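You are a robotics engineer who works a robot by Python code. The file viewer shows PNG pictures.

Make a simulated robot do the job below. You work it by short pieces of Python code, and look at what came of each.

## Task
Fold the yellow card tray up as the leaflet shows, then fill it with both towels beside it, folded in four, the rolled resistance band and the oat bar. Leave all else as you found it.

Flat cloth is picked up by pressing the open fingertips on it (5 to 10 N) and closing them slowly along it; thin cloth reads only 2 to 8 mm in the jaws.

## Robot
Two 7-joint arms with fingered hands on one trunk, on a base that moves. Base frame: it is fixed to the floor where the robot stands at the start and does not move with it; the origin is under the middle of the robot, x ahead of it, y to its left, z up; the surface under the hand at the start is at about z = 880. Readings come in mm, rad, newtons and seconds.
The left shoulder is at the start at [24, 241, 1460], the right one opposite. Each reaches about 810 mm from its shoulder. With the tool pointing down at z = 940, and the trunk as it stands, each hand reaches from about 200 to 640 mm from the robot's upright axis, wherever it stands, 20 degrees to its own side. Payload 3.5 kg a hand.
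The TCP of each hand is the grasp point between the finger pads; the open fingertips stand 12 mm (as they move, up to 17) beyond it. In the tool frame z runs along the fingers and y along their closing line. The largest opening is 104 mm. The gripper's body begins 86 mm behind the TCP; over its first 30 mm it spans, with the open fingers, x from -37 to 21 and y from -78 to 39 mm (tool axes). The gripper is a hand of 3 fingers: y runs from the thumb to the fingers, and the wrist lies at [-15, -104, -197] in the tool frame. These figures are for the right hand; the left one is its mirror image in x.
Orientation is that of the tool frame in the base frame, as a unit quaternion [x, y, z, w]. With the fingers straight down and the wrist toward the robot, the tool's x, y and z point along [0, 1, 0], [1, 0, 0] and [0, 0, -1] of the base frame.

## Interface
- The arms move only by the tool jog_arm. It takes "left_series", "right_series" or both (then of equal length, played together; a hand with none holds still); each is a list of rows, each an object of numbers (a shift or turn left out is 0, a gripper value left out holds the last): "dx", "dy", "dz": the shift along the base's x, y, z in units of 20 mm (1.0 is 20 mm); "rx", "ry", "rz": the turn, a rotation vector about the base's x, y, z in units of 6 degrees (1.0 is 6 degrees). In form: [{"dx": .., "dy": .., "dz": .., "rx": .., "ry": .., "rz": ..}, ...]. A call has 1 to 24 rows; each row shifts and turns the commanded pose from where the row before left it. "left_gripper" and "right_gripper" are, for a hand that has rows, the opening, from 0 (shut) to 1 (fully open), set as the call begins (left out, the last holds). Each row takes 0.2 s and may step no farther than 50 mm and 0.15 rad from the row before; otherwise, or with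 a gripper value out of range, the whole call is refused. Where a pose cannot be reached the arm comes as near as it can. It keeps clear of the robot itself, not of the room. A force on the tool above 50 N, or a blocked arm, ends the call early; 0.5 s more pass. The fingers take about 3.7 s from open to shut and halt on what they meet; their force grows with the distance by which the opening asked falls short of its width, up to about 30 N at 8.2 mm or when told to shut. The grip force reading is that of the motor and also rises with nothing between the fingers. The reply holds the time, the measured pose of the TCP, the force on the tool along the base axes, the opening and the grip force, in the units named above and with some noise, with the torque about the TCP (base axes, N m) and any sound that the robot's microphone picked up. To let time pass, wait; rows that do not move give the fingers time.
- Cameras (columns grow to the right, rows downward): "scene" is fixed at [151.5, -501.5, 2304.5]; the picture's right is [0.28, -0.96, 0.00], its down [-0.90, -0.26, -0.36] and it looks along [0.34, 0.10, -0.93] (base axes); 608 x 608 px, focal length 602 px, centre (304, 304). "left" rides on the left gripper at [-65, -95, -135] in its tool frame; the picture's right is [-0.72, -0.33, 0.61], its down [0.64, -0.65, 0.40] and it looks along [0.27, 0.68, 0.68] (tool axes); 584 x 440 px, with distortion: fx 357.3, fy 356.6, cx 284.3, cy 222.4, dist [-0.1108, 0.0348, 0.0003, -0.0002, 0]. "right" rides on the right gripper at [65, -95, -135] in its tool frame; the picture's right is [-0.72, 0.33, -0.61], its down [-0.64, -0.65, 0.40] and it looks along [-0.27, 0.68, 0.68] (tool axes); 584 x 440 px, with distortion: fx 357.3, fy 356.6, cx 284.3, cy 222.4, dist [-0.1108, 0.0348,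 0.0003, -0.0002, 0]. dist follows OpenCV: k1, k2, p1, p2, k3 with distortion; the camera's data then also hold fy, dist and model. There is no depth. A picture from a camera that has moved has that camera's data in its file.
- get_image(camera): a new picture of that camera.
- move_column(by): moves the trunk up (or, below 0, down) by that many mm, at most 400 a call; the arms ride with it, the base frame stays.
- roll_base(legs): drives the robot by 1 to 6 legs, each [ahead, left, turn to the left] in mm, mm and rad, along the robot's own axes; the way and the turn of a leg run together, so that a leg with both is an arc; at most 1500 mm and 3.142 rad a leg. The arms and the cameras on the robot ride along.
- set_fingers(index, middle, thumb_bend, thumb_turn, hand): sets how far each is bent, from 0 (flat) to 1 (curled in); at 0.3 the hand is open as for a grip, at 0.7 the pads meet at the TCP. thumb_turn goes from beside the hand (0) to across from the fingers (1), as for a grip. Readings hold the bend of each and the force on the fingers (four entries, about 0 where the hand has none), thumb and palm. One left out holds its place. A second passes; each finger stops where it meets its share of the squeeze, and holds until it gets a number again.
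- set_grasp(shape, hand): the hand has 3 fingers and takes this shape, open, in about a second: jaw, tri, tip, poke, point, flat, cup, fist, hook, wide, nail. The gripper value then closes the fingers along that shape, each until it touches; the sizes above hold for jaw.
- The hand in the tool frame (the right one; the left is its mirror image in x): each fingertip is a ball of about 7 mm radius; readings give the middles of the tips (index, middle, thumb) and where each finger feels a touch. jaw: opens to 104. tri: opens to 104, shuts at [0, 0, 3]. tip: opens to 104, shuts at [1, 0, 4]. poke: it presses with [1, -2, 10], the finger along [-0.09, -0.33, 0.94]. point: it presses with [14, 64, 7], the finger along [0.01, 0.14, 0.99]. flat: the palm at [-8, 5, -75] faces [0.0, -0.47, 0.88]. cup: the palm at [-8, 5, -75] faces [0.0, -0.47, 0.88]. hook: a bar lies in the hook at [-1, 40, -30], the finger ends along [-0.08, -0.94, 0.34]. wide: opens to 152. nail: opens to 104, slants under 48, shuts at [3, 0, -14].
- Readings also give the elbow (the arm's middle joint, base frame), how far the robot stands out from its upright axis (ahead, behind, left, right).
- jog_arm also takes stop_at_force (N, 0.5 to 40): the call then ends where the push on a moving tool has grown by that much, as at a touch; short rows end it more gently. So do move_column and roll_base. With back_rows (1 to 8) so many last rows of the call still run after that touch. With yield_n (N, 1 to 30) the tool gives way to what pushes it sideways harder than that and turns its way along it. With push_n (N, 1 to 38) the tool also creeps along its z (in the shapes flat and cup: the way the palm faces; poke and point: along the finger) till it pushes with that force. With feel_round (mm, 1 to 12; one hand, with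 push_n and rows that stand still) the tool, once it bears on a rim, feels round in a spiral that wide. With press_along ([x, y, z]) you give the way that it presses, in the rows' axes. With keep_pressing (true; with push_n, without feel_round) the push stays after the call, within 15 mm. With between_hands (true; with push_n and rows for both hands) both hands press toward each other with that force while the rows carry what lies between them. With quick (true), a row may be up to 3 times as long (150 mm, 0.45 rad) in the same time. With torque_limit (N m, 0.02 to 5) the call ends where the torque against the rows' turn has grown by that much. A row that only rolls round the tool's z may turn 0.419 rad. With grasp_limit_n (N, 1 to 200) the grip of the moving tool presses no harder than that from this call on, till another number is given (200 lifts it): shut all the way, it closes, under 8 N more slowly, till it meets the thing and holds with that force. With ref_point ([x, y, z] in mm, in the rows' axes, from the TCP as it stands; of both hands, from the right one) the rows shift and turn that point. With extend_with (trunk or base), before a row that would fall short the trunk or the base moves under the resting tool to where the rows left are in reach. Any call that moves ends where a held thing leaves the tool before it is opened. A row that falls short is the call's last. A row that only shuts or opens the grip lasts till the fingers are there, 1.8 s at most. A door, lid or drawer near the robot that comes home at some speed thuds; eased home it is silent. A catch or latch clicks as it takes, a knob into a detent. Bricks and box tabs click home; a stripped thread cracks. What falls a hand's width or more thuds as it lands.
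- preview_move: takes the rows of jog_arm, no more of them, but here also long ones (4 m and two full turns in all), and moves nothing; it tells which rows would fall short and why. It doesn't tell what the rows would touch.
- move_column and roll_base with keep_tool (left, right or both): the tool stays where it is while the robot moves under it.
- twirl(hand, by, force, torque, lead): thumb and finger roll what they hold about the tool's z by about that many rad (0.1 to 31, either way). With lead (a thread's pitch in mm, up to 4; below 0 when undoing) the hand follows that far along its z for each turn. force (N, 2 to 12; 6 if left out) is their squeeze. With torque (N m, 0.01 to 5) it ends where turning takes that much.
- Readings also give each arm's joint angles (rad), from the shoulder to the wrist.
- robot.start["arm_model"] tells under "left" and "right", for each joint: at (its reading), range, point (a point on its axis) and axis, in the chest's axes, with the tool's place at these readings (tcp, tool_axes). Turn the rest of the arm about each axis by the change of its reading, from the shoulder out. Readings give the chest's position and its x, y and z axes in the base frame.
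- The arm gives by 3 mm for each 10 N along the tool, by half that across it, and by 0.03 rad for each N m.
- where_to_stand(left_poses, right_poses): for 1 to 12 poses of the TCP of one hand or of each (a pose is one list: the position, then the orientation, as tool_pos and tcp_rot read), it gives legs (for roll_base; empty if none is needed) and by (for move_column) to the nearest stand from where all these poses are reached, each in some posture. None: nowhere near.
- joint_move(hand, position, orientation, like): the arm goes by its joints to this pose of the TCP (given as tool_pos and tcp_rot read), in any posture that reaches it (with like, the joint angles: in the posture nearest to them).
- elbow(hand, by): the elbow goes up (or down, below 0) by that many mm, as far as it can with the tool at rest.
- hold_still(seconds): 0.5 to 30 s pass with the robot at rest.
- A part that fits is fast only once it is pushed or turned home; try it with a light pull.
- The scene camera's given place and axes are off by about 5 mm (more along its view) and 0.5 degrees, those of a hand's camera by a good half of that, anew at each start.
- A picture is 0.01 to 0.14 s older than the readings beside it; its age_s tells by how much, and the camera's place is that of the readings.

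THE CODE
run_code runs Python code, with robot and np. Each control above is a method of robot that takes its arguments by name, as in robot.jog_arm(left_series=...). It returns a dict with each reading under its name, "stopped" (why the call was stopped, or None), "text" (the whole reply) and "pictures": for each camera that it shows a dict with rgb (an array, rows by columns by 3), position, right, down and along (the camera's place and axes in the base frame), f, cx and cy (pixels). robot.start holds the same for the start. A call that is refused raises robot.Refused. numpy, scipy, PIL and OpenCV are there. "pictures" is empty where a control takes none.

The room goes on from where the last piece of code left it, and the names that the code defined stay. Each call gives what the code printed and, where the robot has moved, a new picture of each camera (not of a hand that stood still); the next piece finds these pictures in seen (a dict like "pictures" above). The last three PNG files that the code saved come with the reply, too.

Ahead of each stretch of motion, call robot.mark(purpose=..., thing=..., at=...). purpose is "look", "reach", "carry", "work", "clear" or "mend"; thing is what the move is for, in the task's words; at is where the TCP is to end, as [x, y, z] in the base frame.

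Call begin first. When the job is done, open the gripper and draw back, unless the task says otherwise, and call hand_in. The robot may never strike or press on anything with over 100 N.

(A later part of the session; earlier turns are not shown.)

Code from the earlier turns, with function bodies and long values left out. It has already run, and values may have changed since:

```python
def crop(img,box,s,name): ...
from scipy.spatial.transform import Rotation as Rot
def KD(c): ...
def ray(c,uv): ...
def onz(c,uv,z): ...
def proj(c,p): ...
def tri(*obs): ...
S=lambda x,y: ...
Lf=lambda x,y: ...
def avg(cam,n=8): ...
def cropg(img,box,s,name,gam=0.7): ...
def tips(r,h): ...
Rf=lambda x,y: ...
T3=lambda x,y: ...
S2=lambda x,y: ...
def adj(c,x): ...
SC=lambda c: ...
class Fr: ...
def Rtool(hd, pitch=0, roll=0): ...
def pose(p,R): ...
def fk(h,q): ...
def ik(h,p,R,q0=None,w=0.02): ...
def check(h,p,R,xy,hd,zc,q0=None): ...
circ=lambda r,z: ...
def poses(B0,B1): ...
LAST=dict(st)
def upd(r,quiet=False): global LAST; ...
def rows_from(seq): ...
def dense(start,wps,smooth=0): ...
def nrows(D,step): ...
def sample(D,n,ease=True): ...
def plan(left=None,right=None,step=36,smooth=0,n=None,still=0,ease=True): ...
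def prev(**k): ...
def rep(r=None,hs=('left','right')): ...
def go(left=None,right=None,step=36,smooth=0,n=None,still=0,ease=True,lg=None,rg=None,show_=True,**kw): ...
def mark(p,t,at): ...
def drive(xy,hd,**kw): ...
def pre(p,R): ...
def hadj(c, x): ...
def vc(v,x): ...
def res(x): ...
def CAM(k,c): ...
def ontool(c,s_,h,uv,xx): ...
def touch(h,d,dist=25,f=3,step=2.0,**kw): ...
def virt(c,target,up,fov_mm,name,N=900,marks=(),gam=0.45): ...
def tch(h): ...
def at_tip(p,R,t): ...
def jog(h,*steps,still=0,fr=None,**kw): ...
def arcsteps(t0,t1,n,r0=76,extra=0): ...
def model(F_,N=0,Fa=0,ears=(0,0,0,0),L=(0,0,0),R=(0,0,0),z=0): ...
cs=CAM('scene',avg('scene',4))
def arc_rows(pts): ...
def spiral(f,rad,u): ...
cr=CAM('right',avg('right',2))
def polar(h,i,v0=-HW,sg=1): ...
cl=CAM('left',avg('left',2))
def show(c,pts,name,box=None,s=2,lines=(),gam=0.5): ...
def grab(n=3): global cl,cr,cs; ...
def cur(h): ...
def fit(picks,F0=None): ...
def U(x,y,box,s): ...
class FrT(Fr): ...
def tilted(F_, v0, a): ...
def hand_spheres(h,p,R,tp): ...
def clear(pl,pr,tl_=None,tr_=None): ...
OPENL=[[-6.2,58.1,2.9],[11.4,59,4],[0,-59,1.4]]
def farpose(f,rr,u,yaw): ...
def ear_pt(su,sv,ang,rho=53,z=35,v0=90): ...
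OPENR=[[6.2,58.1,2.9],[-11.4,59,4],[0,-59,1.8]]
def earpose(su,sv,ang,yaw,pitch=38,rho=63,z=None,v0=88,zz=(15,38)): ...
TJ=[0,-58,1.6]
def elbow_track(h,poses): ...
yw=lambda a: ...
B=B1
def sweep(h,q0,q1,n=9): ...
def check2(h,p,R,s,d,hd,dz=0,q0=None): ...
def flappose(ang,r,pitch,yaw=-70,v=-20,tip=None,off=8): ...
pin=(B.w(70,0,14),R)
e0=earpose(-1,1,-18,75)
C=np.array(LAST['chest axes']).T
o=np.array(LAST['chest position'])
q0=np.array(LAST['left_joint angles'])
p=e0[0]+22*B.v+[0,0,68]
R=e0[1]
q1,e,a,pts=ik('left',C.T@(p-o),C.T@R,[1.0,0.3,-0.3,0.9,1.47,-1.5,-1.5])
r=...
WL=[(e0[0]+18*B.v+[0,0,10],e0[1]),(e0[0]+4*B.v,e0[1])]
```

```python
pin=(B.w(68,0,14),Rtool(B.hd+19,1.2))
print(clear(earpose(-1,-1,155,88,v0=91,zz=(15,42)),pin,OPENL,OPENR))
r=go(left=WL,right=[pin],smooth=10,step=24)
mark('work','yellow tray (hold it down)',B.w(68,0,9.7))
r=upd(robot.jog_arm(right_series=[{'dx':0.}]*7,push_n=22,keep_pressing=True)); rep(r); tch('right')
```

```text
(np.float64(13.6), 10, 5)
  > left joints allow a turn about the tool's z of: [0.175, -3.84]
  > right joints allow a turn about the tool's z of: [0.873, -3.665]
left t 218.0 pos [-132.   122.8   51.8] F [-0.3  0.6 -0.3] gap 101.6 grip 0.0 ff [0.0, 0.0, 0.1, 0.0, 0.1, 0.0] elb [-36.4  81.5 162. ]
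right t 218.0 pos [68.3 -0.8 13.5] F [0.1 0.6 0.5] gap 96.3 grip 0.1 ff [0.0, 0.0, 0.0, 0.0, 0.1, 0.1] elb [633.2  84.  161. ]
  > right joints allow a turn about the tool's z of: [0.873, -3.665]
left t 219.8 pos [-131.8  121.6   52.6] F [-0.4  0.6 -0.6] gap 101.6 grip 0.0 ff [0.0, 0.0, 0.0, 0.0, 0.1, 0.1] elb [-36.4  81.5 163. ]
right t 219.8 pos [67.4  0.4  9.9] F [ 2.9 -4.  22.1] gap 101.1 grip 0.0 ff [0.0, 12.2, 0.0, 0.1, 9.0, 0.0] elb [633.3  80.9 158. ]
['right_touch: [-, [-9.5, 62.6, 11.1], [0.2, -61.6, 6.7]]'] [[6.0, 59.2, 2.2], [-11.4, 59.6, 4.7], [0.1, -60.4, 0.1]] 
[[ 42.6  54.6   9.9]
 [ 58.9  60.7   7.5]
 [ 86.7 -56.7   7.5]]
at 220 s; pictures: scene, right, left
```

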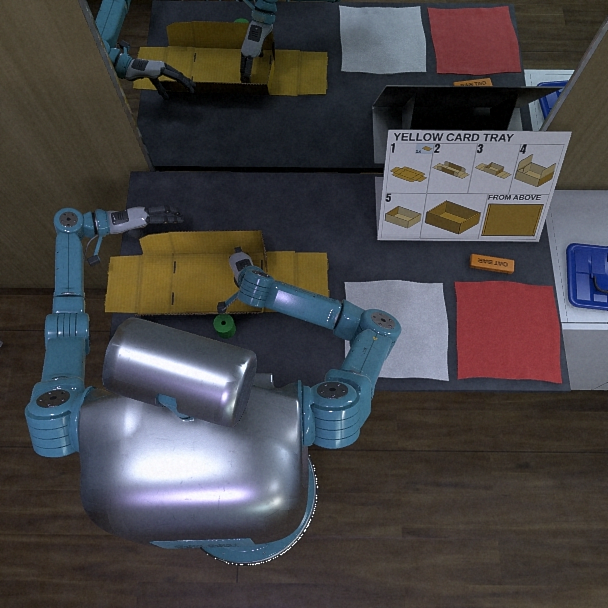

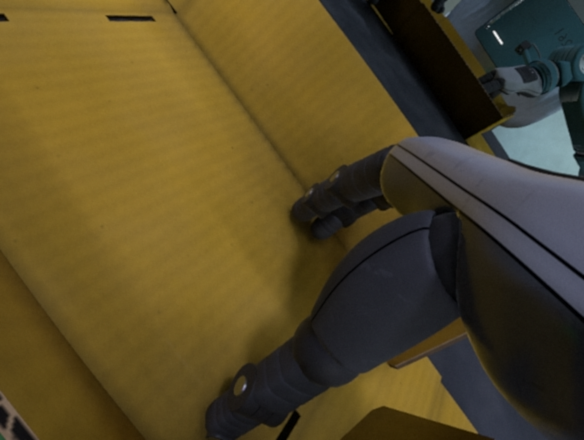

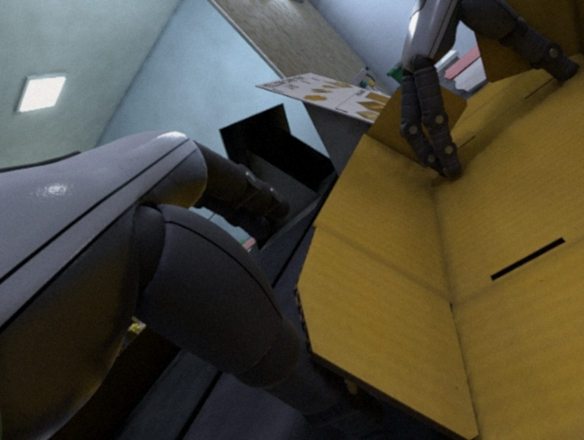

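```python
yawF=lambda a: np.interp(a,[-18,150],[75,55])
W=[earpose(-1,1,a,yawF(a)) for a in range(-15,91,5)]
print(elbow_track('left',W[::5]).round())
prev(left=W,n=14)
mark('work','far left ear of the yellow tray',earpose(-1,1,150,55)[0])
r=go(left=W,n=14,ease=False,stop_at_force=5); tch('left'); print(LAST['left_joint angles'])
grab(2); md=model(B,69,71,(0,85,80,84)); show(cs,[],'a.png',(80,180,340,340),4,md); show(cr,[],'c.png',None,2,md)
```

```text
[[-39.  74. 157.   0.]
 [-48.  37. 127.   0.]
 [-50.   7. 107.   0.]
 [-45. -15.  93.   0.]
 [-31. -27.  83.   0.]]
preview 14 every row is in reach
left fingertips at the last pose, as now bent (base frame): [[708.0, -84.0, 990.0], [720.0, -72.0, 988.0], [648.0, -12.0, 918.0]]
  > left joints allow a turn about the tool's z of: [2.618, -1.047]
left t 225.7 pos [-75.6  46.8  73.8] F [-1.7  0.3 -0.2] gap 91.8 grip 0.2 ff [0.0, 0.0, 0.1, 0.0, 0.7, 0.1] elb [-31.9 -25.9  83. ]
['left_touch: [-, -, [-3.1, -49.8, 5.9]]'] [[-5.9, 58.4, 2.3], [11.7, 57.2, 4.2], [-0.4, -55.0, 1.9]] 
[[ -30.5   63.3  107.7]
 [ -38.5   79.   105.7]
 [-113.    27.2   38.6]]
[0.412, 0.264, -0.12, 1.696, 1.356, -1.147, -0.983]
at 226 s; pictures: scene, right, left, a.png, c.png
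```

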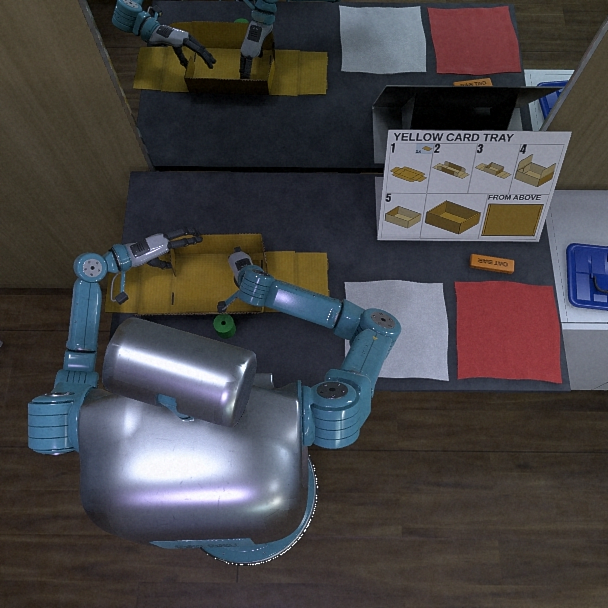

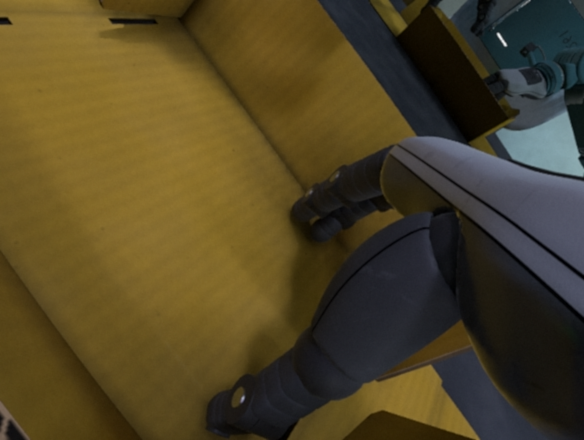

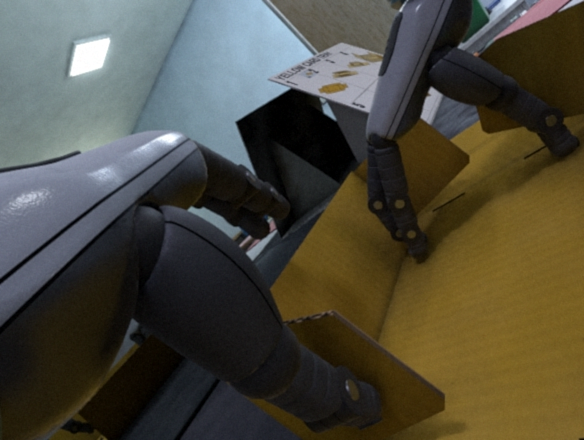

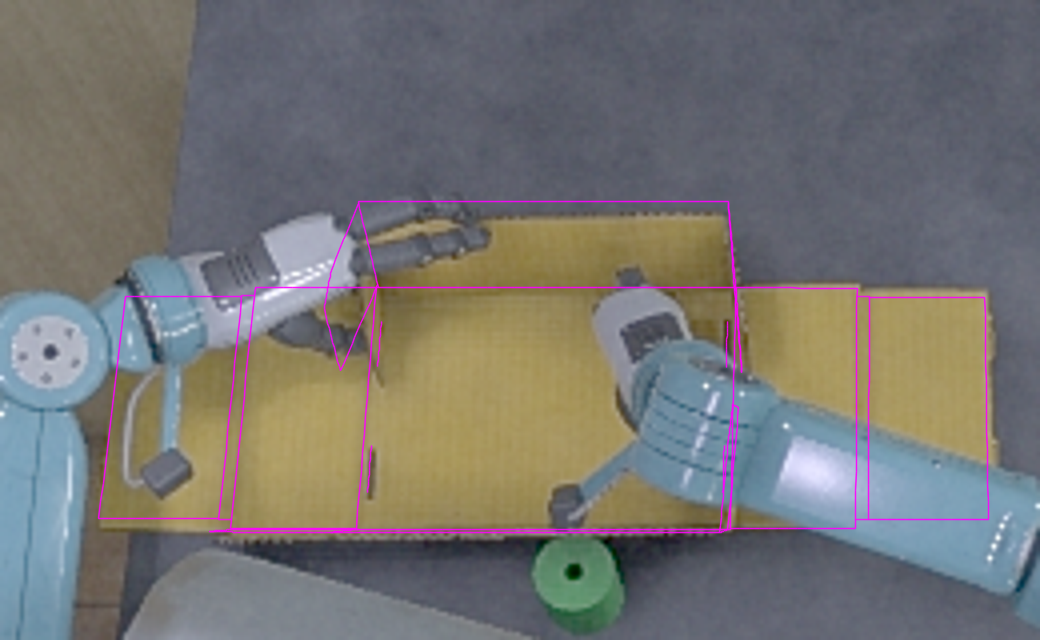

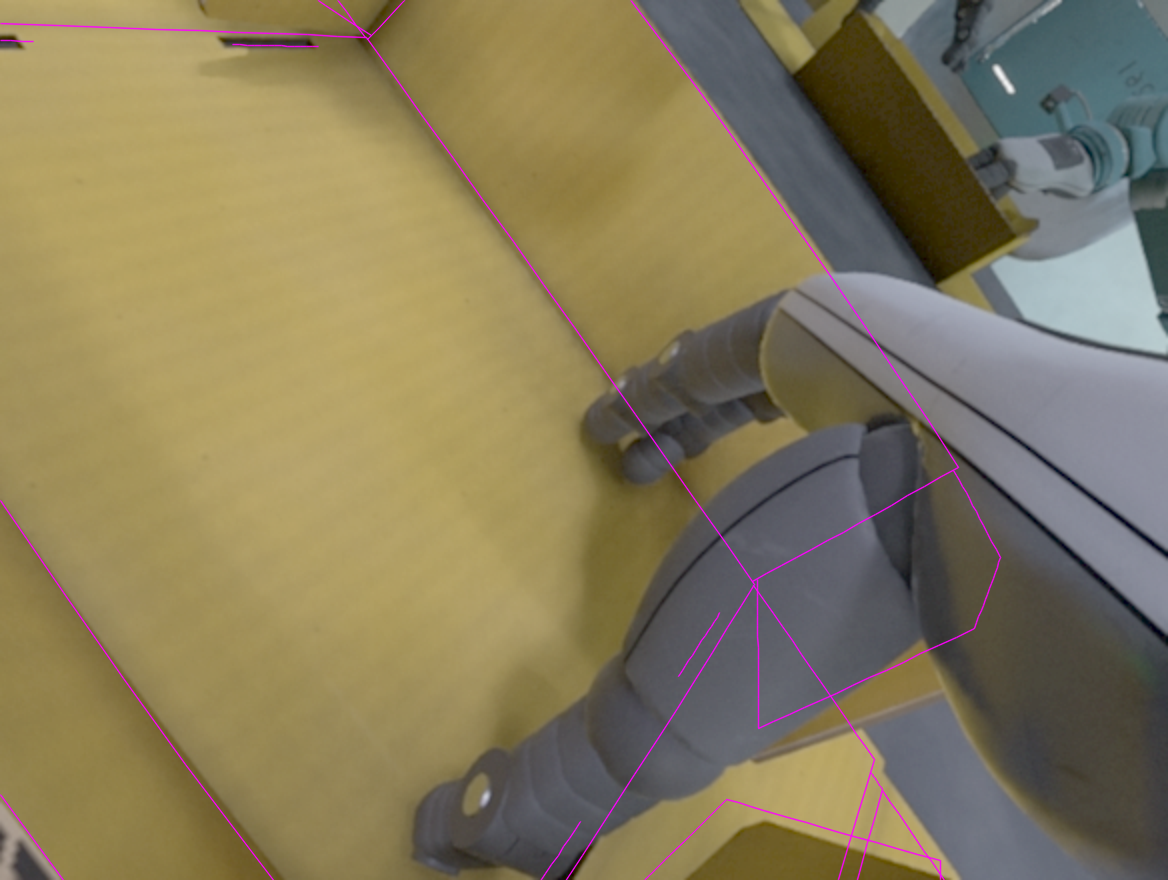

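```python
W=[earpose(-1,1,a,yawF(a)) for a in range(95,151,5)]
r=go(left=W,n=8,ease=False,stop_at_force=5); tch('left'); print(LAST['left_joint angles'])
grab(1); show(cr,[],'c.png',None,1); show(cl,[],'b.png',None,1)
if not r['stopped']:
    W=[earpose(-1,1,a,yawF(a)) for a in range(145,59,-5)]
    r=go(left=W,n=16,ease=False); tch('left')
grab(2); md=model(B,69,75,(0,85,84,84)); show(cs,[],'a.png',(80,180,340,340),4,md)
```

```text
> left joints allow a turn about the tool's z of: [2.793, -0.698]
left t 230.9 pos [-24.3  82.   75.6] F [-0.5 -0.4  0. ] gap 90.7 grip 0.1 ff [0.1, 0.0, 0.0, 0.1, 0.7, 0.0] elb [-13.7  -6.2  88. ]
['left_touch: [-, -, [2.5, -52.1, 6.3]]'] [[-5.9, 58.4, 2.3], [11.7, 57.2, 4.2], [-0.4, -55.7, 1.9]] 
[[ 17.7 104.7 109.9]
 [  7.8 119.2 107.5]
 [-58.8  56.9  39.8]]
[0.482, 0.215, -0.291, 1.655, 1.178, -0.915, -0.799]
  > left joints allow a turn about the tool's z of: [2.443, -1.745]
left t 235.1 pos [-106.7   53.2   74.5] F [-0.5  0.3 -0.6] gap 98.8 grip 0.1 ff [0.1, 0.0, 0.0, 0.0, 0.0, 0.0] elb [-69.1 -14.2 103. ]
[] [[-5.9, 58.4, 2.3], [11.7, 57.2, 4.2], [-0.8, -60.0, 1.1]] 
[[ -61.1   67.4  108.7]
 [ -68.2   83.5  106.4]
 [-148.8   33.1   36.7]]
at 235 s; pictures: scene, left, c.png, b.png, a.png
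```

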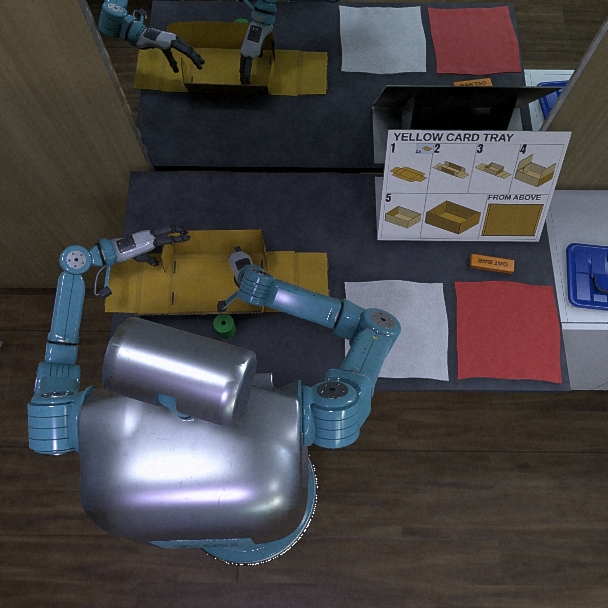

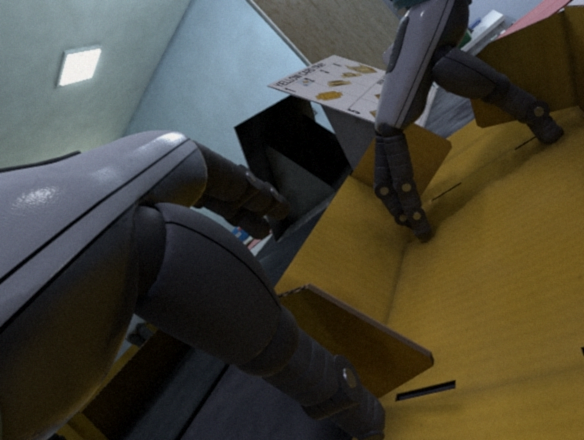

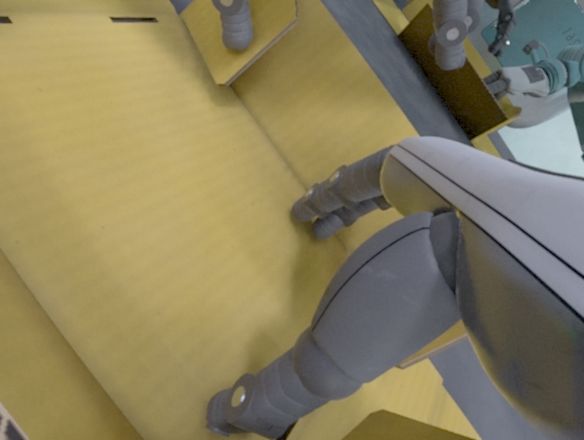

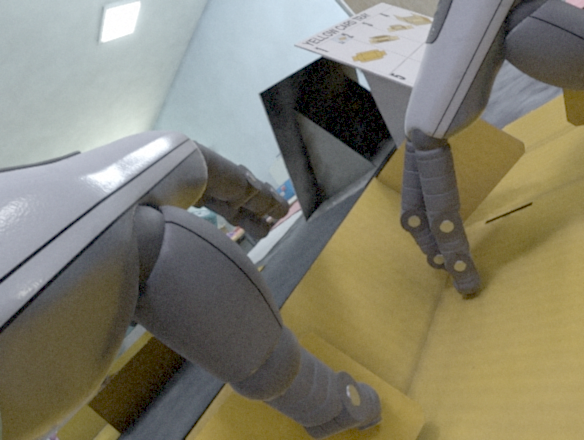

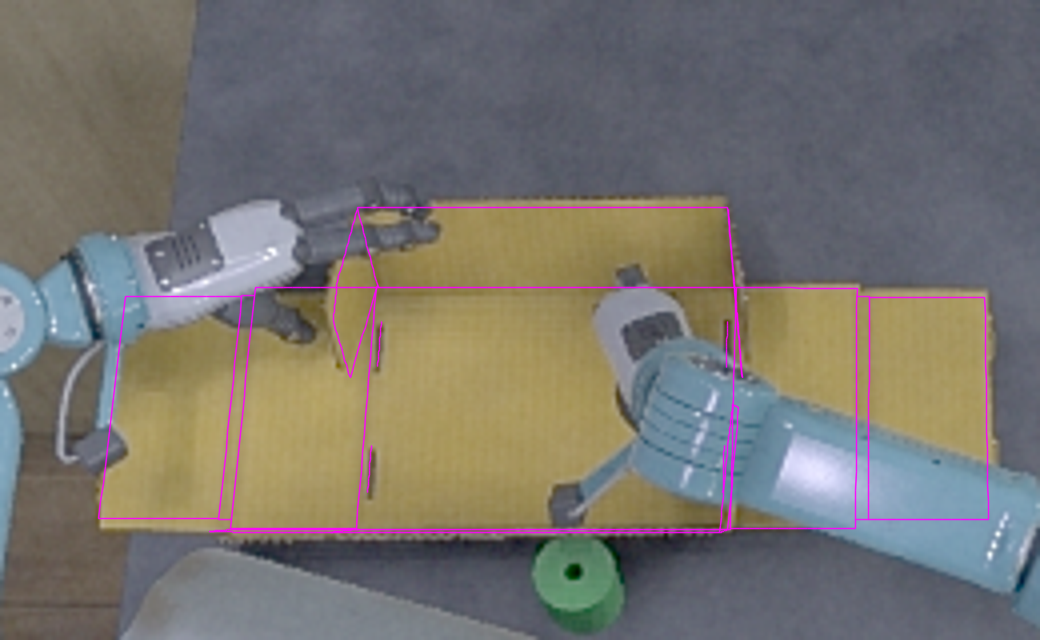

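```python
yawN=lambda a: np.interp(a,[40,125],[58,88])
en=lambda a: earpose(-1,-1,a,yawN(a),v0=92,zz=(15,42))
Rn=en(-20)[1]
W=[at_tip(B.w(-205,-20,45),Rtool(B.hd-62,38),TJ),at_tip(B.w(-220,-100,32),Rn,TJ),at_tip(B.w(-205,-134,20),Rn,TJ),at_tip(B.w(-176,-126,15),Rn,TJ),en(-22)]
print(elbow_track('left',W).round()); prev(left=W,smooth=12,step=26)
mark('reach','near left ear of the yellow tray',en(-22)[0])
r=go(left=W,smooth=12,step=26); tch('left'); print(LAST['left_joint angles'])
W=[en(a) for a in range(-20,91,5)]
print(elbow_track('left',W[::5]).round()); prev(left=W,n=14)
grab(2); md=model(B,67,68,(0,85,80,84)); show(cs,[],'a.png',(80,180,340,340),4,md)
```

```text
[[-104.  -77.   98.    0.]
 [-103. -169.   91.    0.]
 [ -91. -206.   91.    0.]
 [ -77. -196.   82.    0.]
 [ -77. -185.   80.    0.]]
preview 11 every row is in reach
left fingertips at the last pose, as now bent (base frame): [[560.0, -63.0, 968.0], [571.0, -51.0, 967.0], [493.0, 4.0, 896.0]]
  > left joints allow a turn about the tool's z of: [4.014, -1.047]
left t 239.7 pos [-135.2  -92.3   51.3] F [-0.8  0.  -0.1] gap 98.8 grip 0.0 ff [0.1, 0.0, 0.0, 0.0, 0.1, 0.0] elb [ -88.1 -185.6   86. ]
[] [[-5.9, 58.4, 2.3], [11.7, 57.2, 4.2], [-0.8, -60.0, 1.1]] 
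[[ -91.7  -72.4   85.4]
 [-100.9  -57.3   83.3]
 [-174.4 -117.5   13.5]]
[-0.159, 0.459, 0.089, 2.15, 1.522, -1.012, -1.025]
[[ -89. -184.   86.    0.]
 [ -90. -156.   83.    0.]
 [ -87. -126.   82.    0.]
 [ -83.  -89.   84.    0.]
 [ -72.  -54.   88.    0.]]
preview 14 every row is in reach
left fingertips at the last pose, as now bent (base frame): [[636.0, -111.0, 996.0], [651.0, -102.0, 994.0], [592.0, -27.0, 924.0]]
at 240 s; pictures: scene, left, a.png
```

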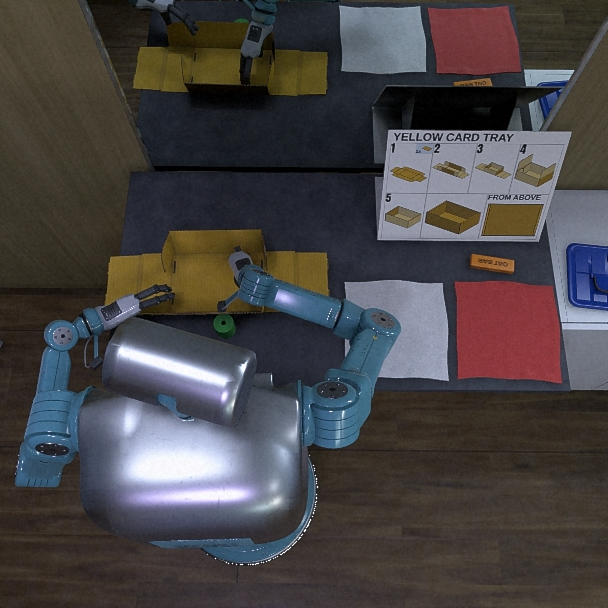

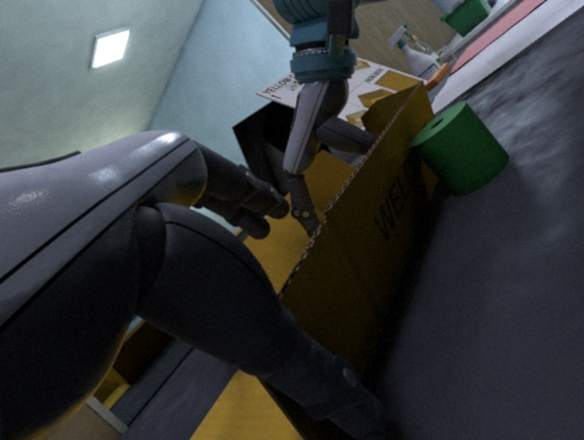

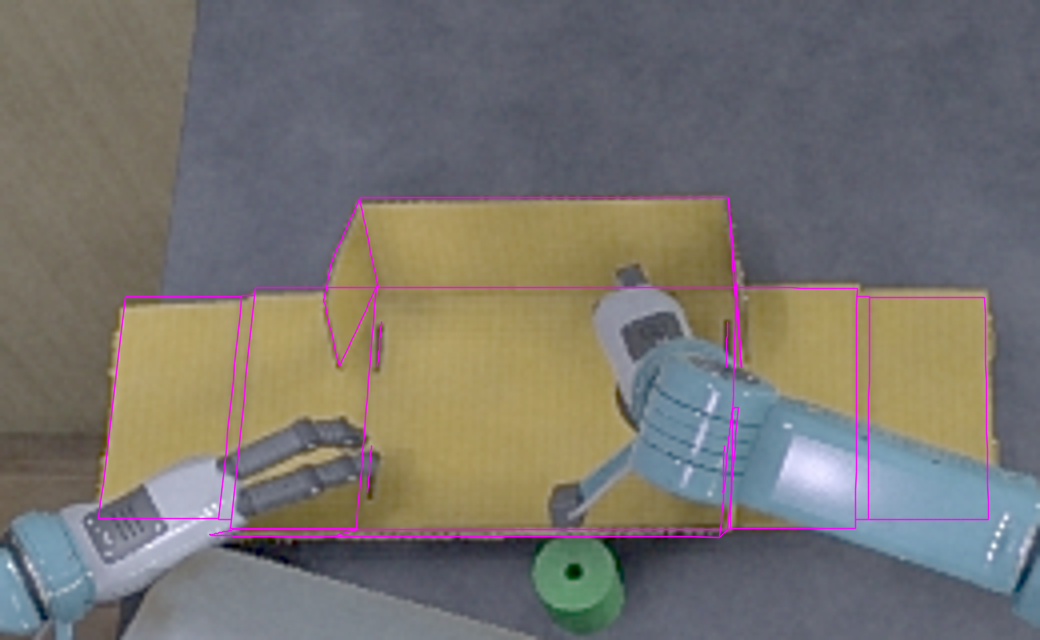

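```python
mark('work','near left ear of the yellow tray',en(155)[0])
r=go(left=W,n=14,ease=False,stop_at_force=5); tch('left')
grab(1); show(cs,[],'a.png',(80,180,340,340),4,md); show(cl,[],'b.png',None,1)
if not r['stopped'] and np.linalg.norm(LAST['left_ft_force'])<3:
    W=[en(a) for a in range(95,156,5)]
    r=go(left=W,n=8,ease=False,stop_at_force=5); tch('left')
    grab(1); show(cr,[],'c.png',None,1)
    if not r['stopped']:
        W=[en(a) for a in range(150,59,-5)]
        r=go(left=W,n=16,ease=False); tch('left')
```

```text
> left joints allow a turn about the tool's z of: [2.618, -1.745]
left t 245.6 pos [-72.9 -18.1  79.5] F [-1.7 -0.1 -0.7] gap 99.7 grip 0.1 ff [0.0, 0.0, 0.1, 0.0, 0.9, 0.1] elb [-72.4 -40.3  93. ]
['left_touch: [-, -, [-4.6, -41.9, -12.9]]'] [[-5.9, 58.4, 2.3], [11.7, 57.2, 4.2], [0.7, -63.6, -2.5]] 
[[ -25.2  -12.4  113.4]
 [ -29.3    4.7  111.2]
 [-123.4  -29.8   42.6]]
  > left joints allow a turn about the tool's z of: [2.618, -1.745]
left t 249.7 pos [-13.3 -64.   79.3] F [-1.4  0.9 -0.7] gap 99.7 grip 0.0 ff [0.0, 0.0, 0.0, 0.0, 0.7, 0.1] elb [-52.1 -34.7  87. ]
['left_touch: [-, -, [-5.1, -63.4, 1.9]]'] [[-5.9, 58.4, 2.3], [11.7, 57.2, 4.2], [0.9, -64.5, -1.4]] 
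[[ 34.2 -67.6 113.6]
 [ 33.6 -50.  111.4]
 [-64.9 -65.6  40.5]]
  > left joints allow a turn about the tool's z of: [2.793, -1.396]
left t 253.5 pos [-107.3  -19.    78.2] F [-0.9  0.4 -0.4] gap 100.0 grip 0.1 ff [0.1, 0.0, 0.0, 0.0, 0.0, 0.0] elb [-88.5 -78.3  89. ]
[] [[-5.9, 58.4, 2.3], [11.7, 57.2, 4.2], [-0.2, -60.1, 1.0]] 
[[ -61.6   -4.5  112.2]
 [ -68.8   11.6  109.9]
 [-149.8  -38.8   40.6]]
at 254 s; pictures: scene, left, a.png, b.png, c.png
```

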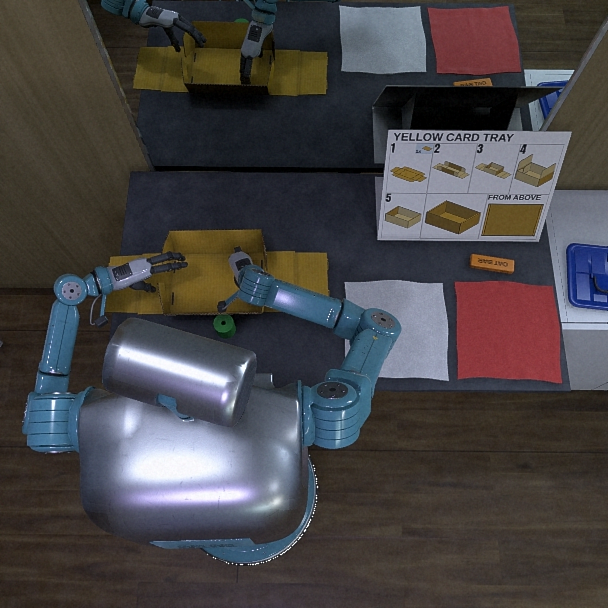

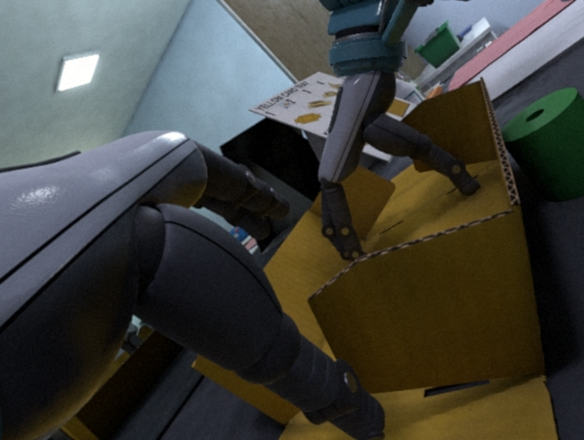

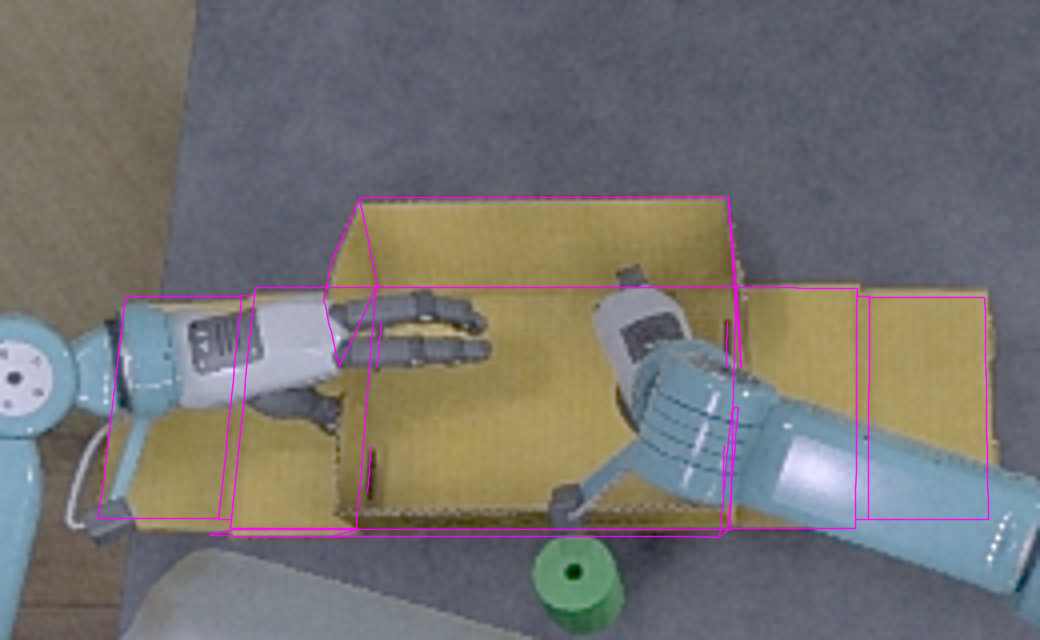

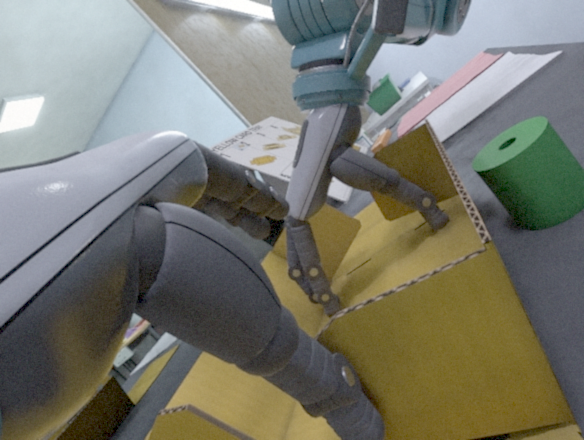

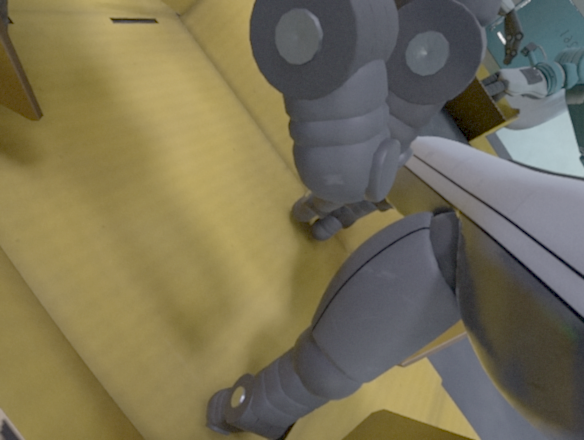

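```python
grab(6)
B2=Fr(B.w(0.5,-1,0),B.hd+0.9)
md=model(B2,66,68,(82,85,80,84)); show(cs,[],'a.png',(80,180,340,340),5,md); show(cl,[],'b.png',None,2,md); show(cr,[],'c.png',None,2,md)
```

```text
at 256 s; pictures: a.png, b.png, c.png
```

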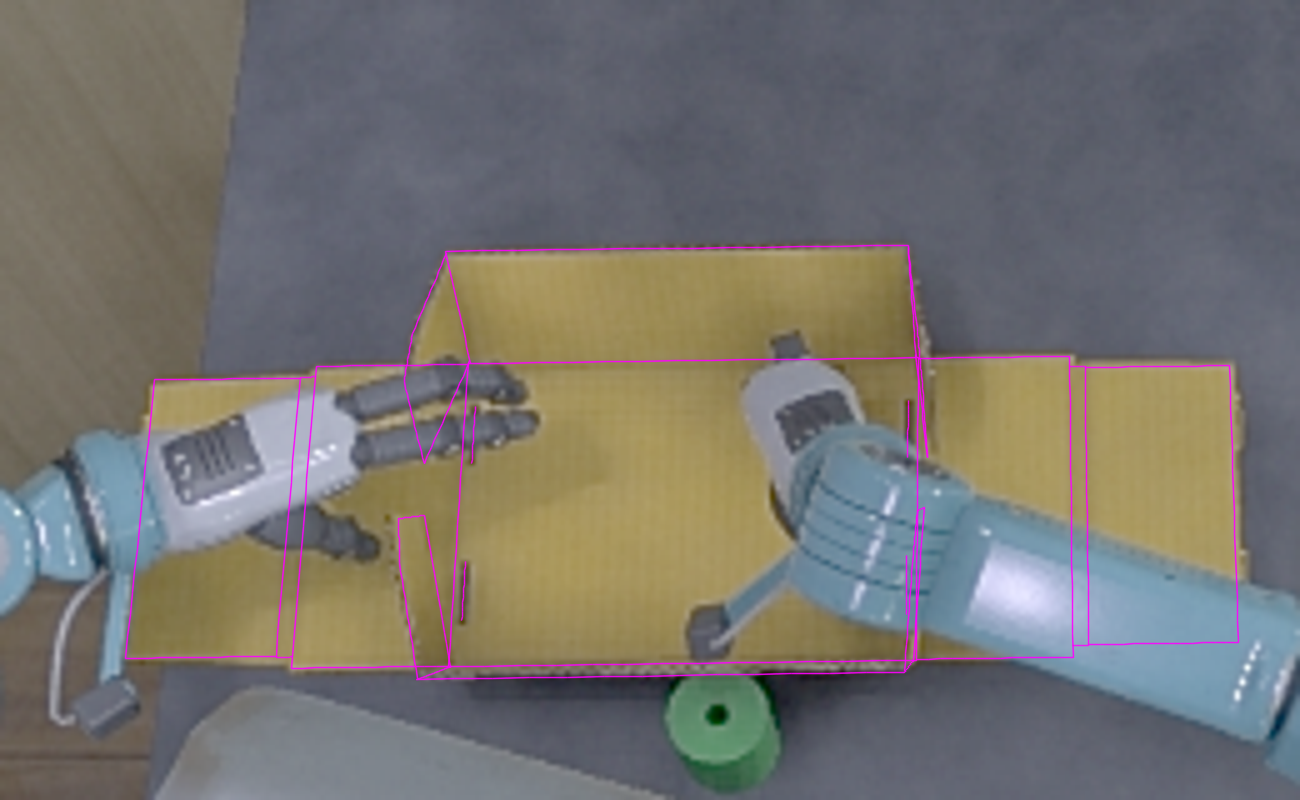

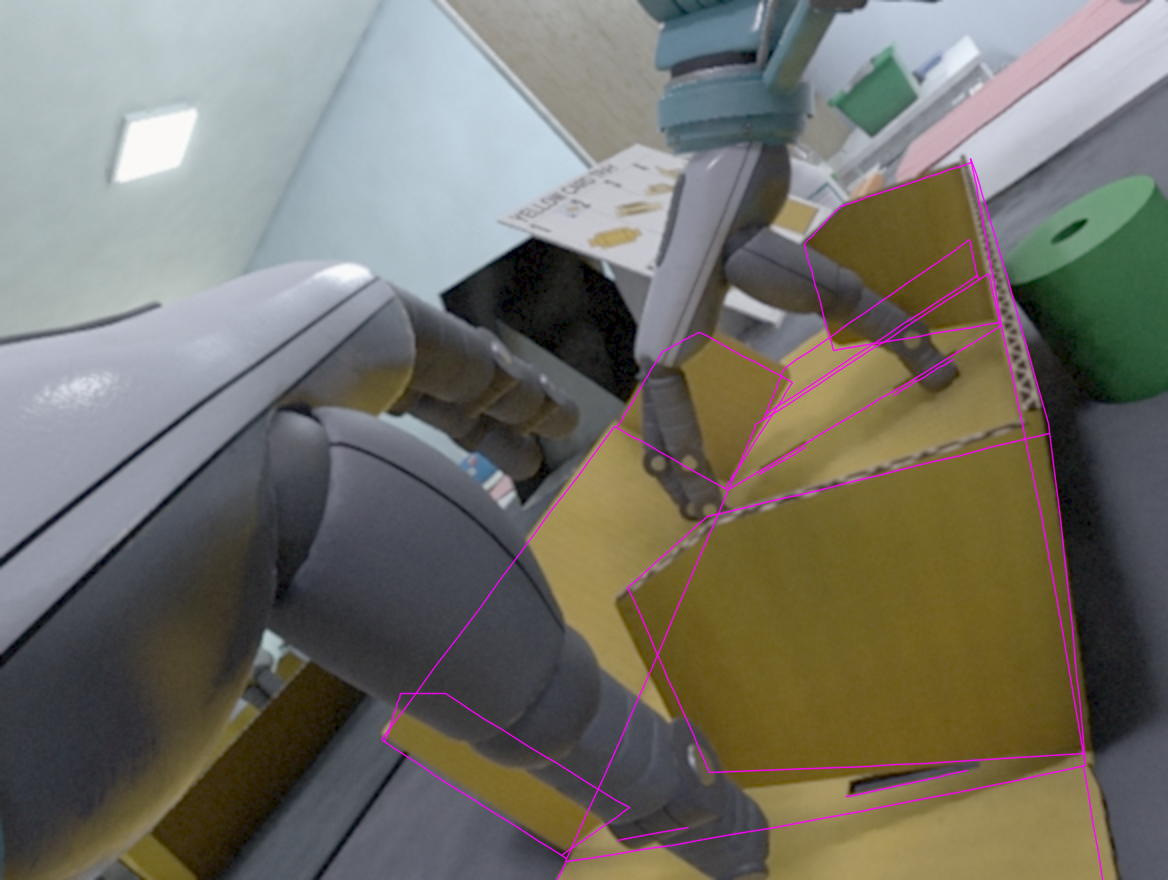

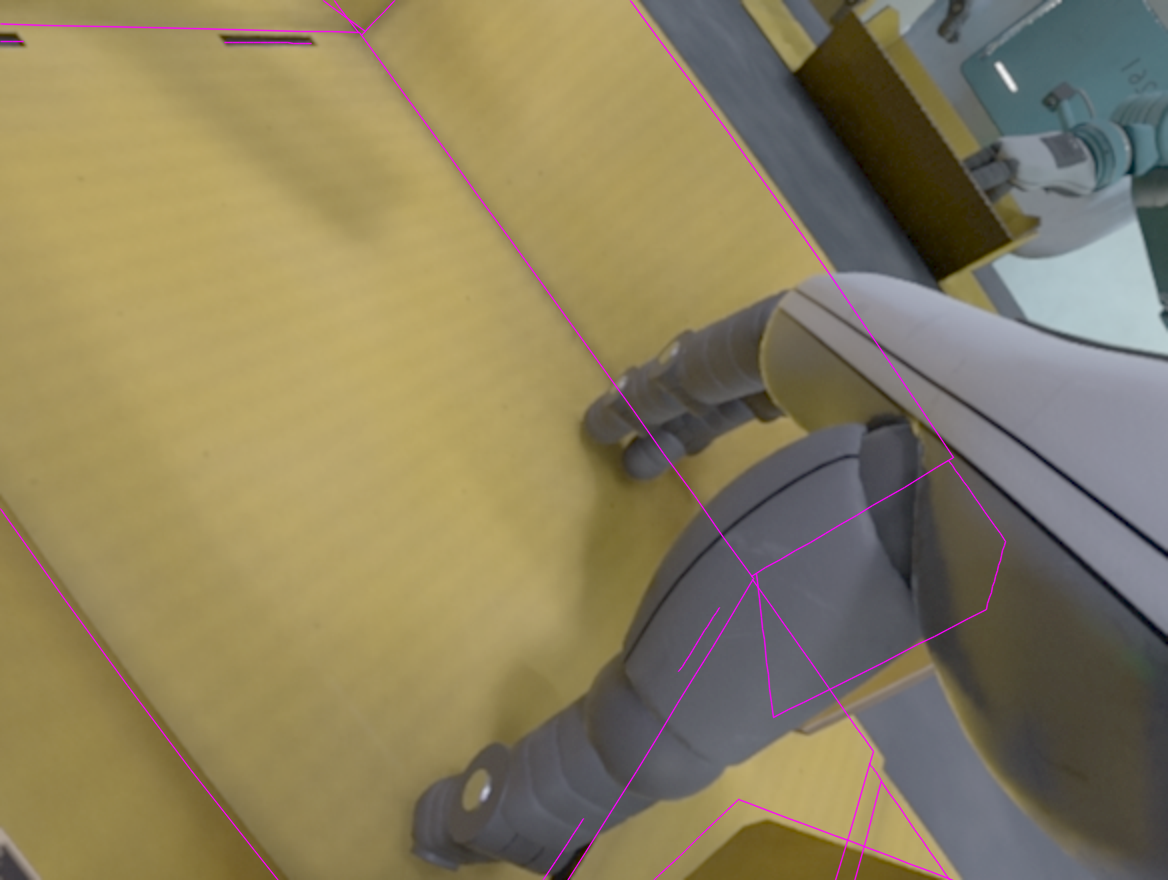

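```python
B=Fr(B.w(0.5,-0.7,0),B.hd+0.9); FRM=B
pinR=cur('right'); pinR=(np.array(LAST['right_tool_pos']),pinR[1])
th=lambda u,v,z,yaw=-68,pitch=38: at_tip(B.w(u,v,z),Rtool(B.hd+yaw,pitch),TJ)
W1=[th(-150,-110,50),th(-120,-138,58),th(-80,-130,58),th(-80,-119,58)]
W2=[th(-80,-94,60)]
W3=[th(-80,-116,58)]
W4=[th(-88,-122,112,-72),th(-100,0,125,-76),th(-88,135,112,-80),th(-80,135,60,-80),th(-80,123,58,-80)]
W5=[th(-80,97,60,-80)]
for w in W1+W2+W4+W5: print(clear(w,pinR,OPENL,OPENR),end=' ')
print(); print(elbow_track('left',W1+W2+W4+W5).round())
prev(left=W1+W2+W3+W4+W5,step=45)
```

```text
(np.float64(74.9), 8, 3) (np.float64(38.8), 8, 3) (np.float64(3.1), 8, 3) (np.float64(8.6), 8, 3) (np.float64(26.5), 8, 3) (np.float64(23.5), 8, 3) (np.float64(77.6), 8, 0) (np.float64(128.8), 8, 0) (np.float64(101.2), 8, 7) (np.float64(91.4), 8, 7) (np.float64(74.7), 8, 7) 
[[-102. -146.   89.    0.]
 [ -91. -164.   84.    0.]
 [ -65. -145.   72.    0.]
 [ -63. -134.   71.    0.]
 [ -60. -110.   71.    0.]
 [ -79.  -98.   81.    0.]
 [ -57.   10.  112.    0.]
 [  -2.  115.  199.    0.]
 [   9.  112.  191.    0.]
 [   4.  100.  175.    0.]
 [  -6.   77.  150.    0.]]
preview 16 every row is in reach
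left fingertips at the last pose, as now bent (base frame): [[761.0, -113.0, 1014.0], [776.0, -105.0, 1012.0], [723.0, -26.0, 942.0]]
at 258 s; pictures: scene
```

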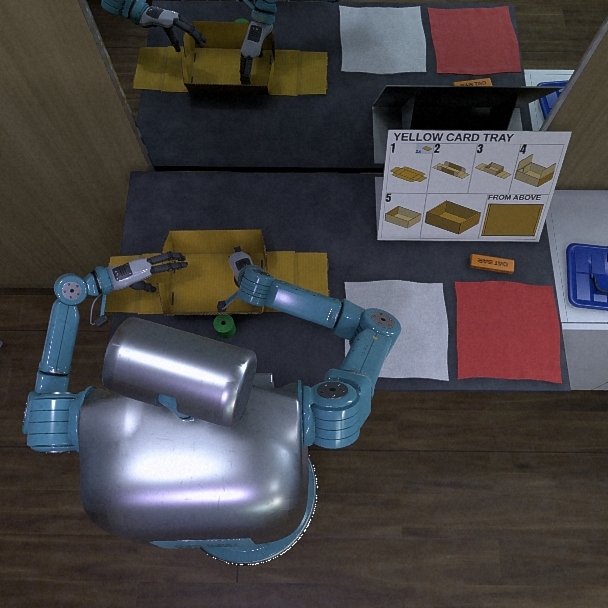

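```python
W1=[th(-152,-112,50,-64),th(-125,-136,58,-58),th(-94,-129,58,-56),th(-94,-120,58,-56)]
W2=[th(-94,-94,60,-56)]; W3=[th(-94,-116,58,-56)]
for w in W1+W2: print(clear(w,pinR,OPENL,OPENR),end=' ')
mark('reach','near long wall of the yellow tray',W1[-1][0])
r=go(left=W1,smooth=10,step=26)
mark('work','near long wall of the yellow tray',W2[-1][0])
r=go(left=W2,n=5,ease=False,stop_at_force=5); tch('left')
grab(2); show(cs,[],'a.png',(80,180,340,340),4,model(B,88,68,(80,85,80,84)))
r=go(left=W3,n=9,ease=False); tch('left')
grab(3); show(cs,[],'b.png',(80,180,340,340),4,model(B,78,68,(80,85,80,84)));show(cl,[],'c.png',None,2,model(B,78,68,(80,85,80,84)))
```

```text
(np.float64(80.1), 8, 3) (np.float64(52.6), 8, 3) (np.float64(29.9), 8, 3) (np.float64(35.0), 8, 3) (np.float64(52.9), 8, 3)   > left joints allow a turn about the tool's z of: [4.363, -0.524]
left t 259.7 pos [-56.1 -94.2  94.7] F [-1.   0.4  0.1] gap 100.0 grip 0.1 ff [0.1, 0.1, 0.1, 0.0, 0.0, 0.0] elb [ -54.4 -166.1   68. ]
  > left joints allow a turn about the tool's z of: [4.712, -0.524]
left t 261.2 pos [-56.6 -69.8  97.2] F [-0.6 -0.9 -0.4] gap 99.7 grip 0.1 ff [0.1, 0.1, 0.0, 0.0, 0.8, 0.0] elb [ -52.3 -140.7   66. ]
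['left_touch: [-, -, [5.4, -56.1, 3.3]]'] [[-5.9, 58.4, 2.3], [11.7, 57.2, 4.2], [-0.9, -59.9, 2.5]] 
[[-14.  -48.  131.3]
 [-23.7 -33.3 129. ]
 [-93.9 -96.2  58.4]]
  > left joints allow a turn about the tool's z of: [4.363, -0.524]
left t 263.9 pos [-57.  -90.6  95.3] F [-0.6  0.2 -0.3] gap 94.4 grip 0.0 ff [0.0, 0.0, 0.0, 0.1, 0.1, 0.0] elb [ -55.5 -162.7   69. ]
[] [[-5.9, 58.4, 2.3], [11.7, 57.2, 4.2], [-1.8, -59.7, 0.8]] 
[[ -14.4  -68.8  129.4]
 [ -24.1  -54.1  127.2]
 [ -94.5 -118.2   57.9]]
at 264 s; pictures: scene, left, a.png, b.png, c.png
```

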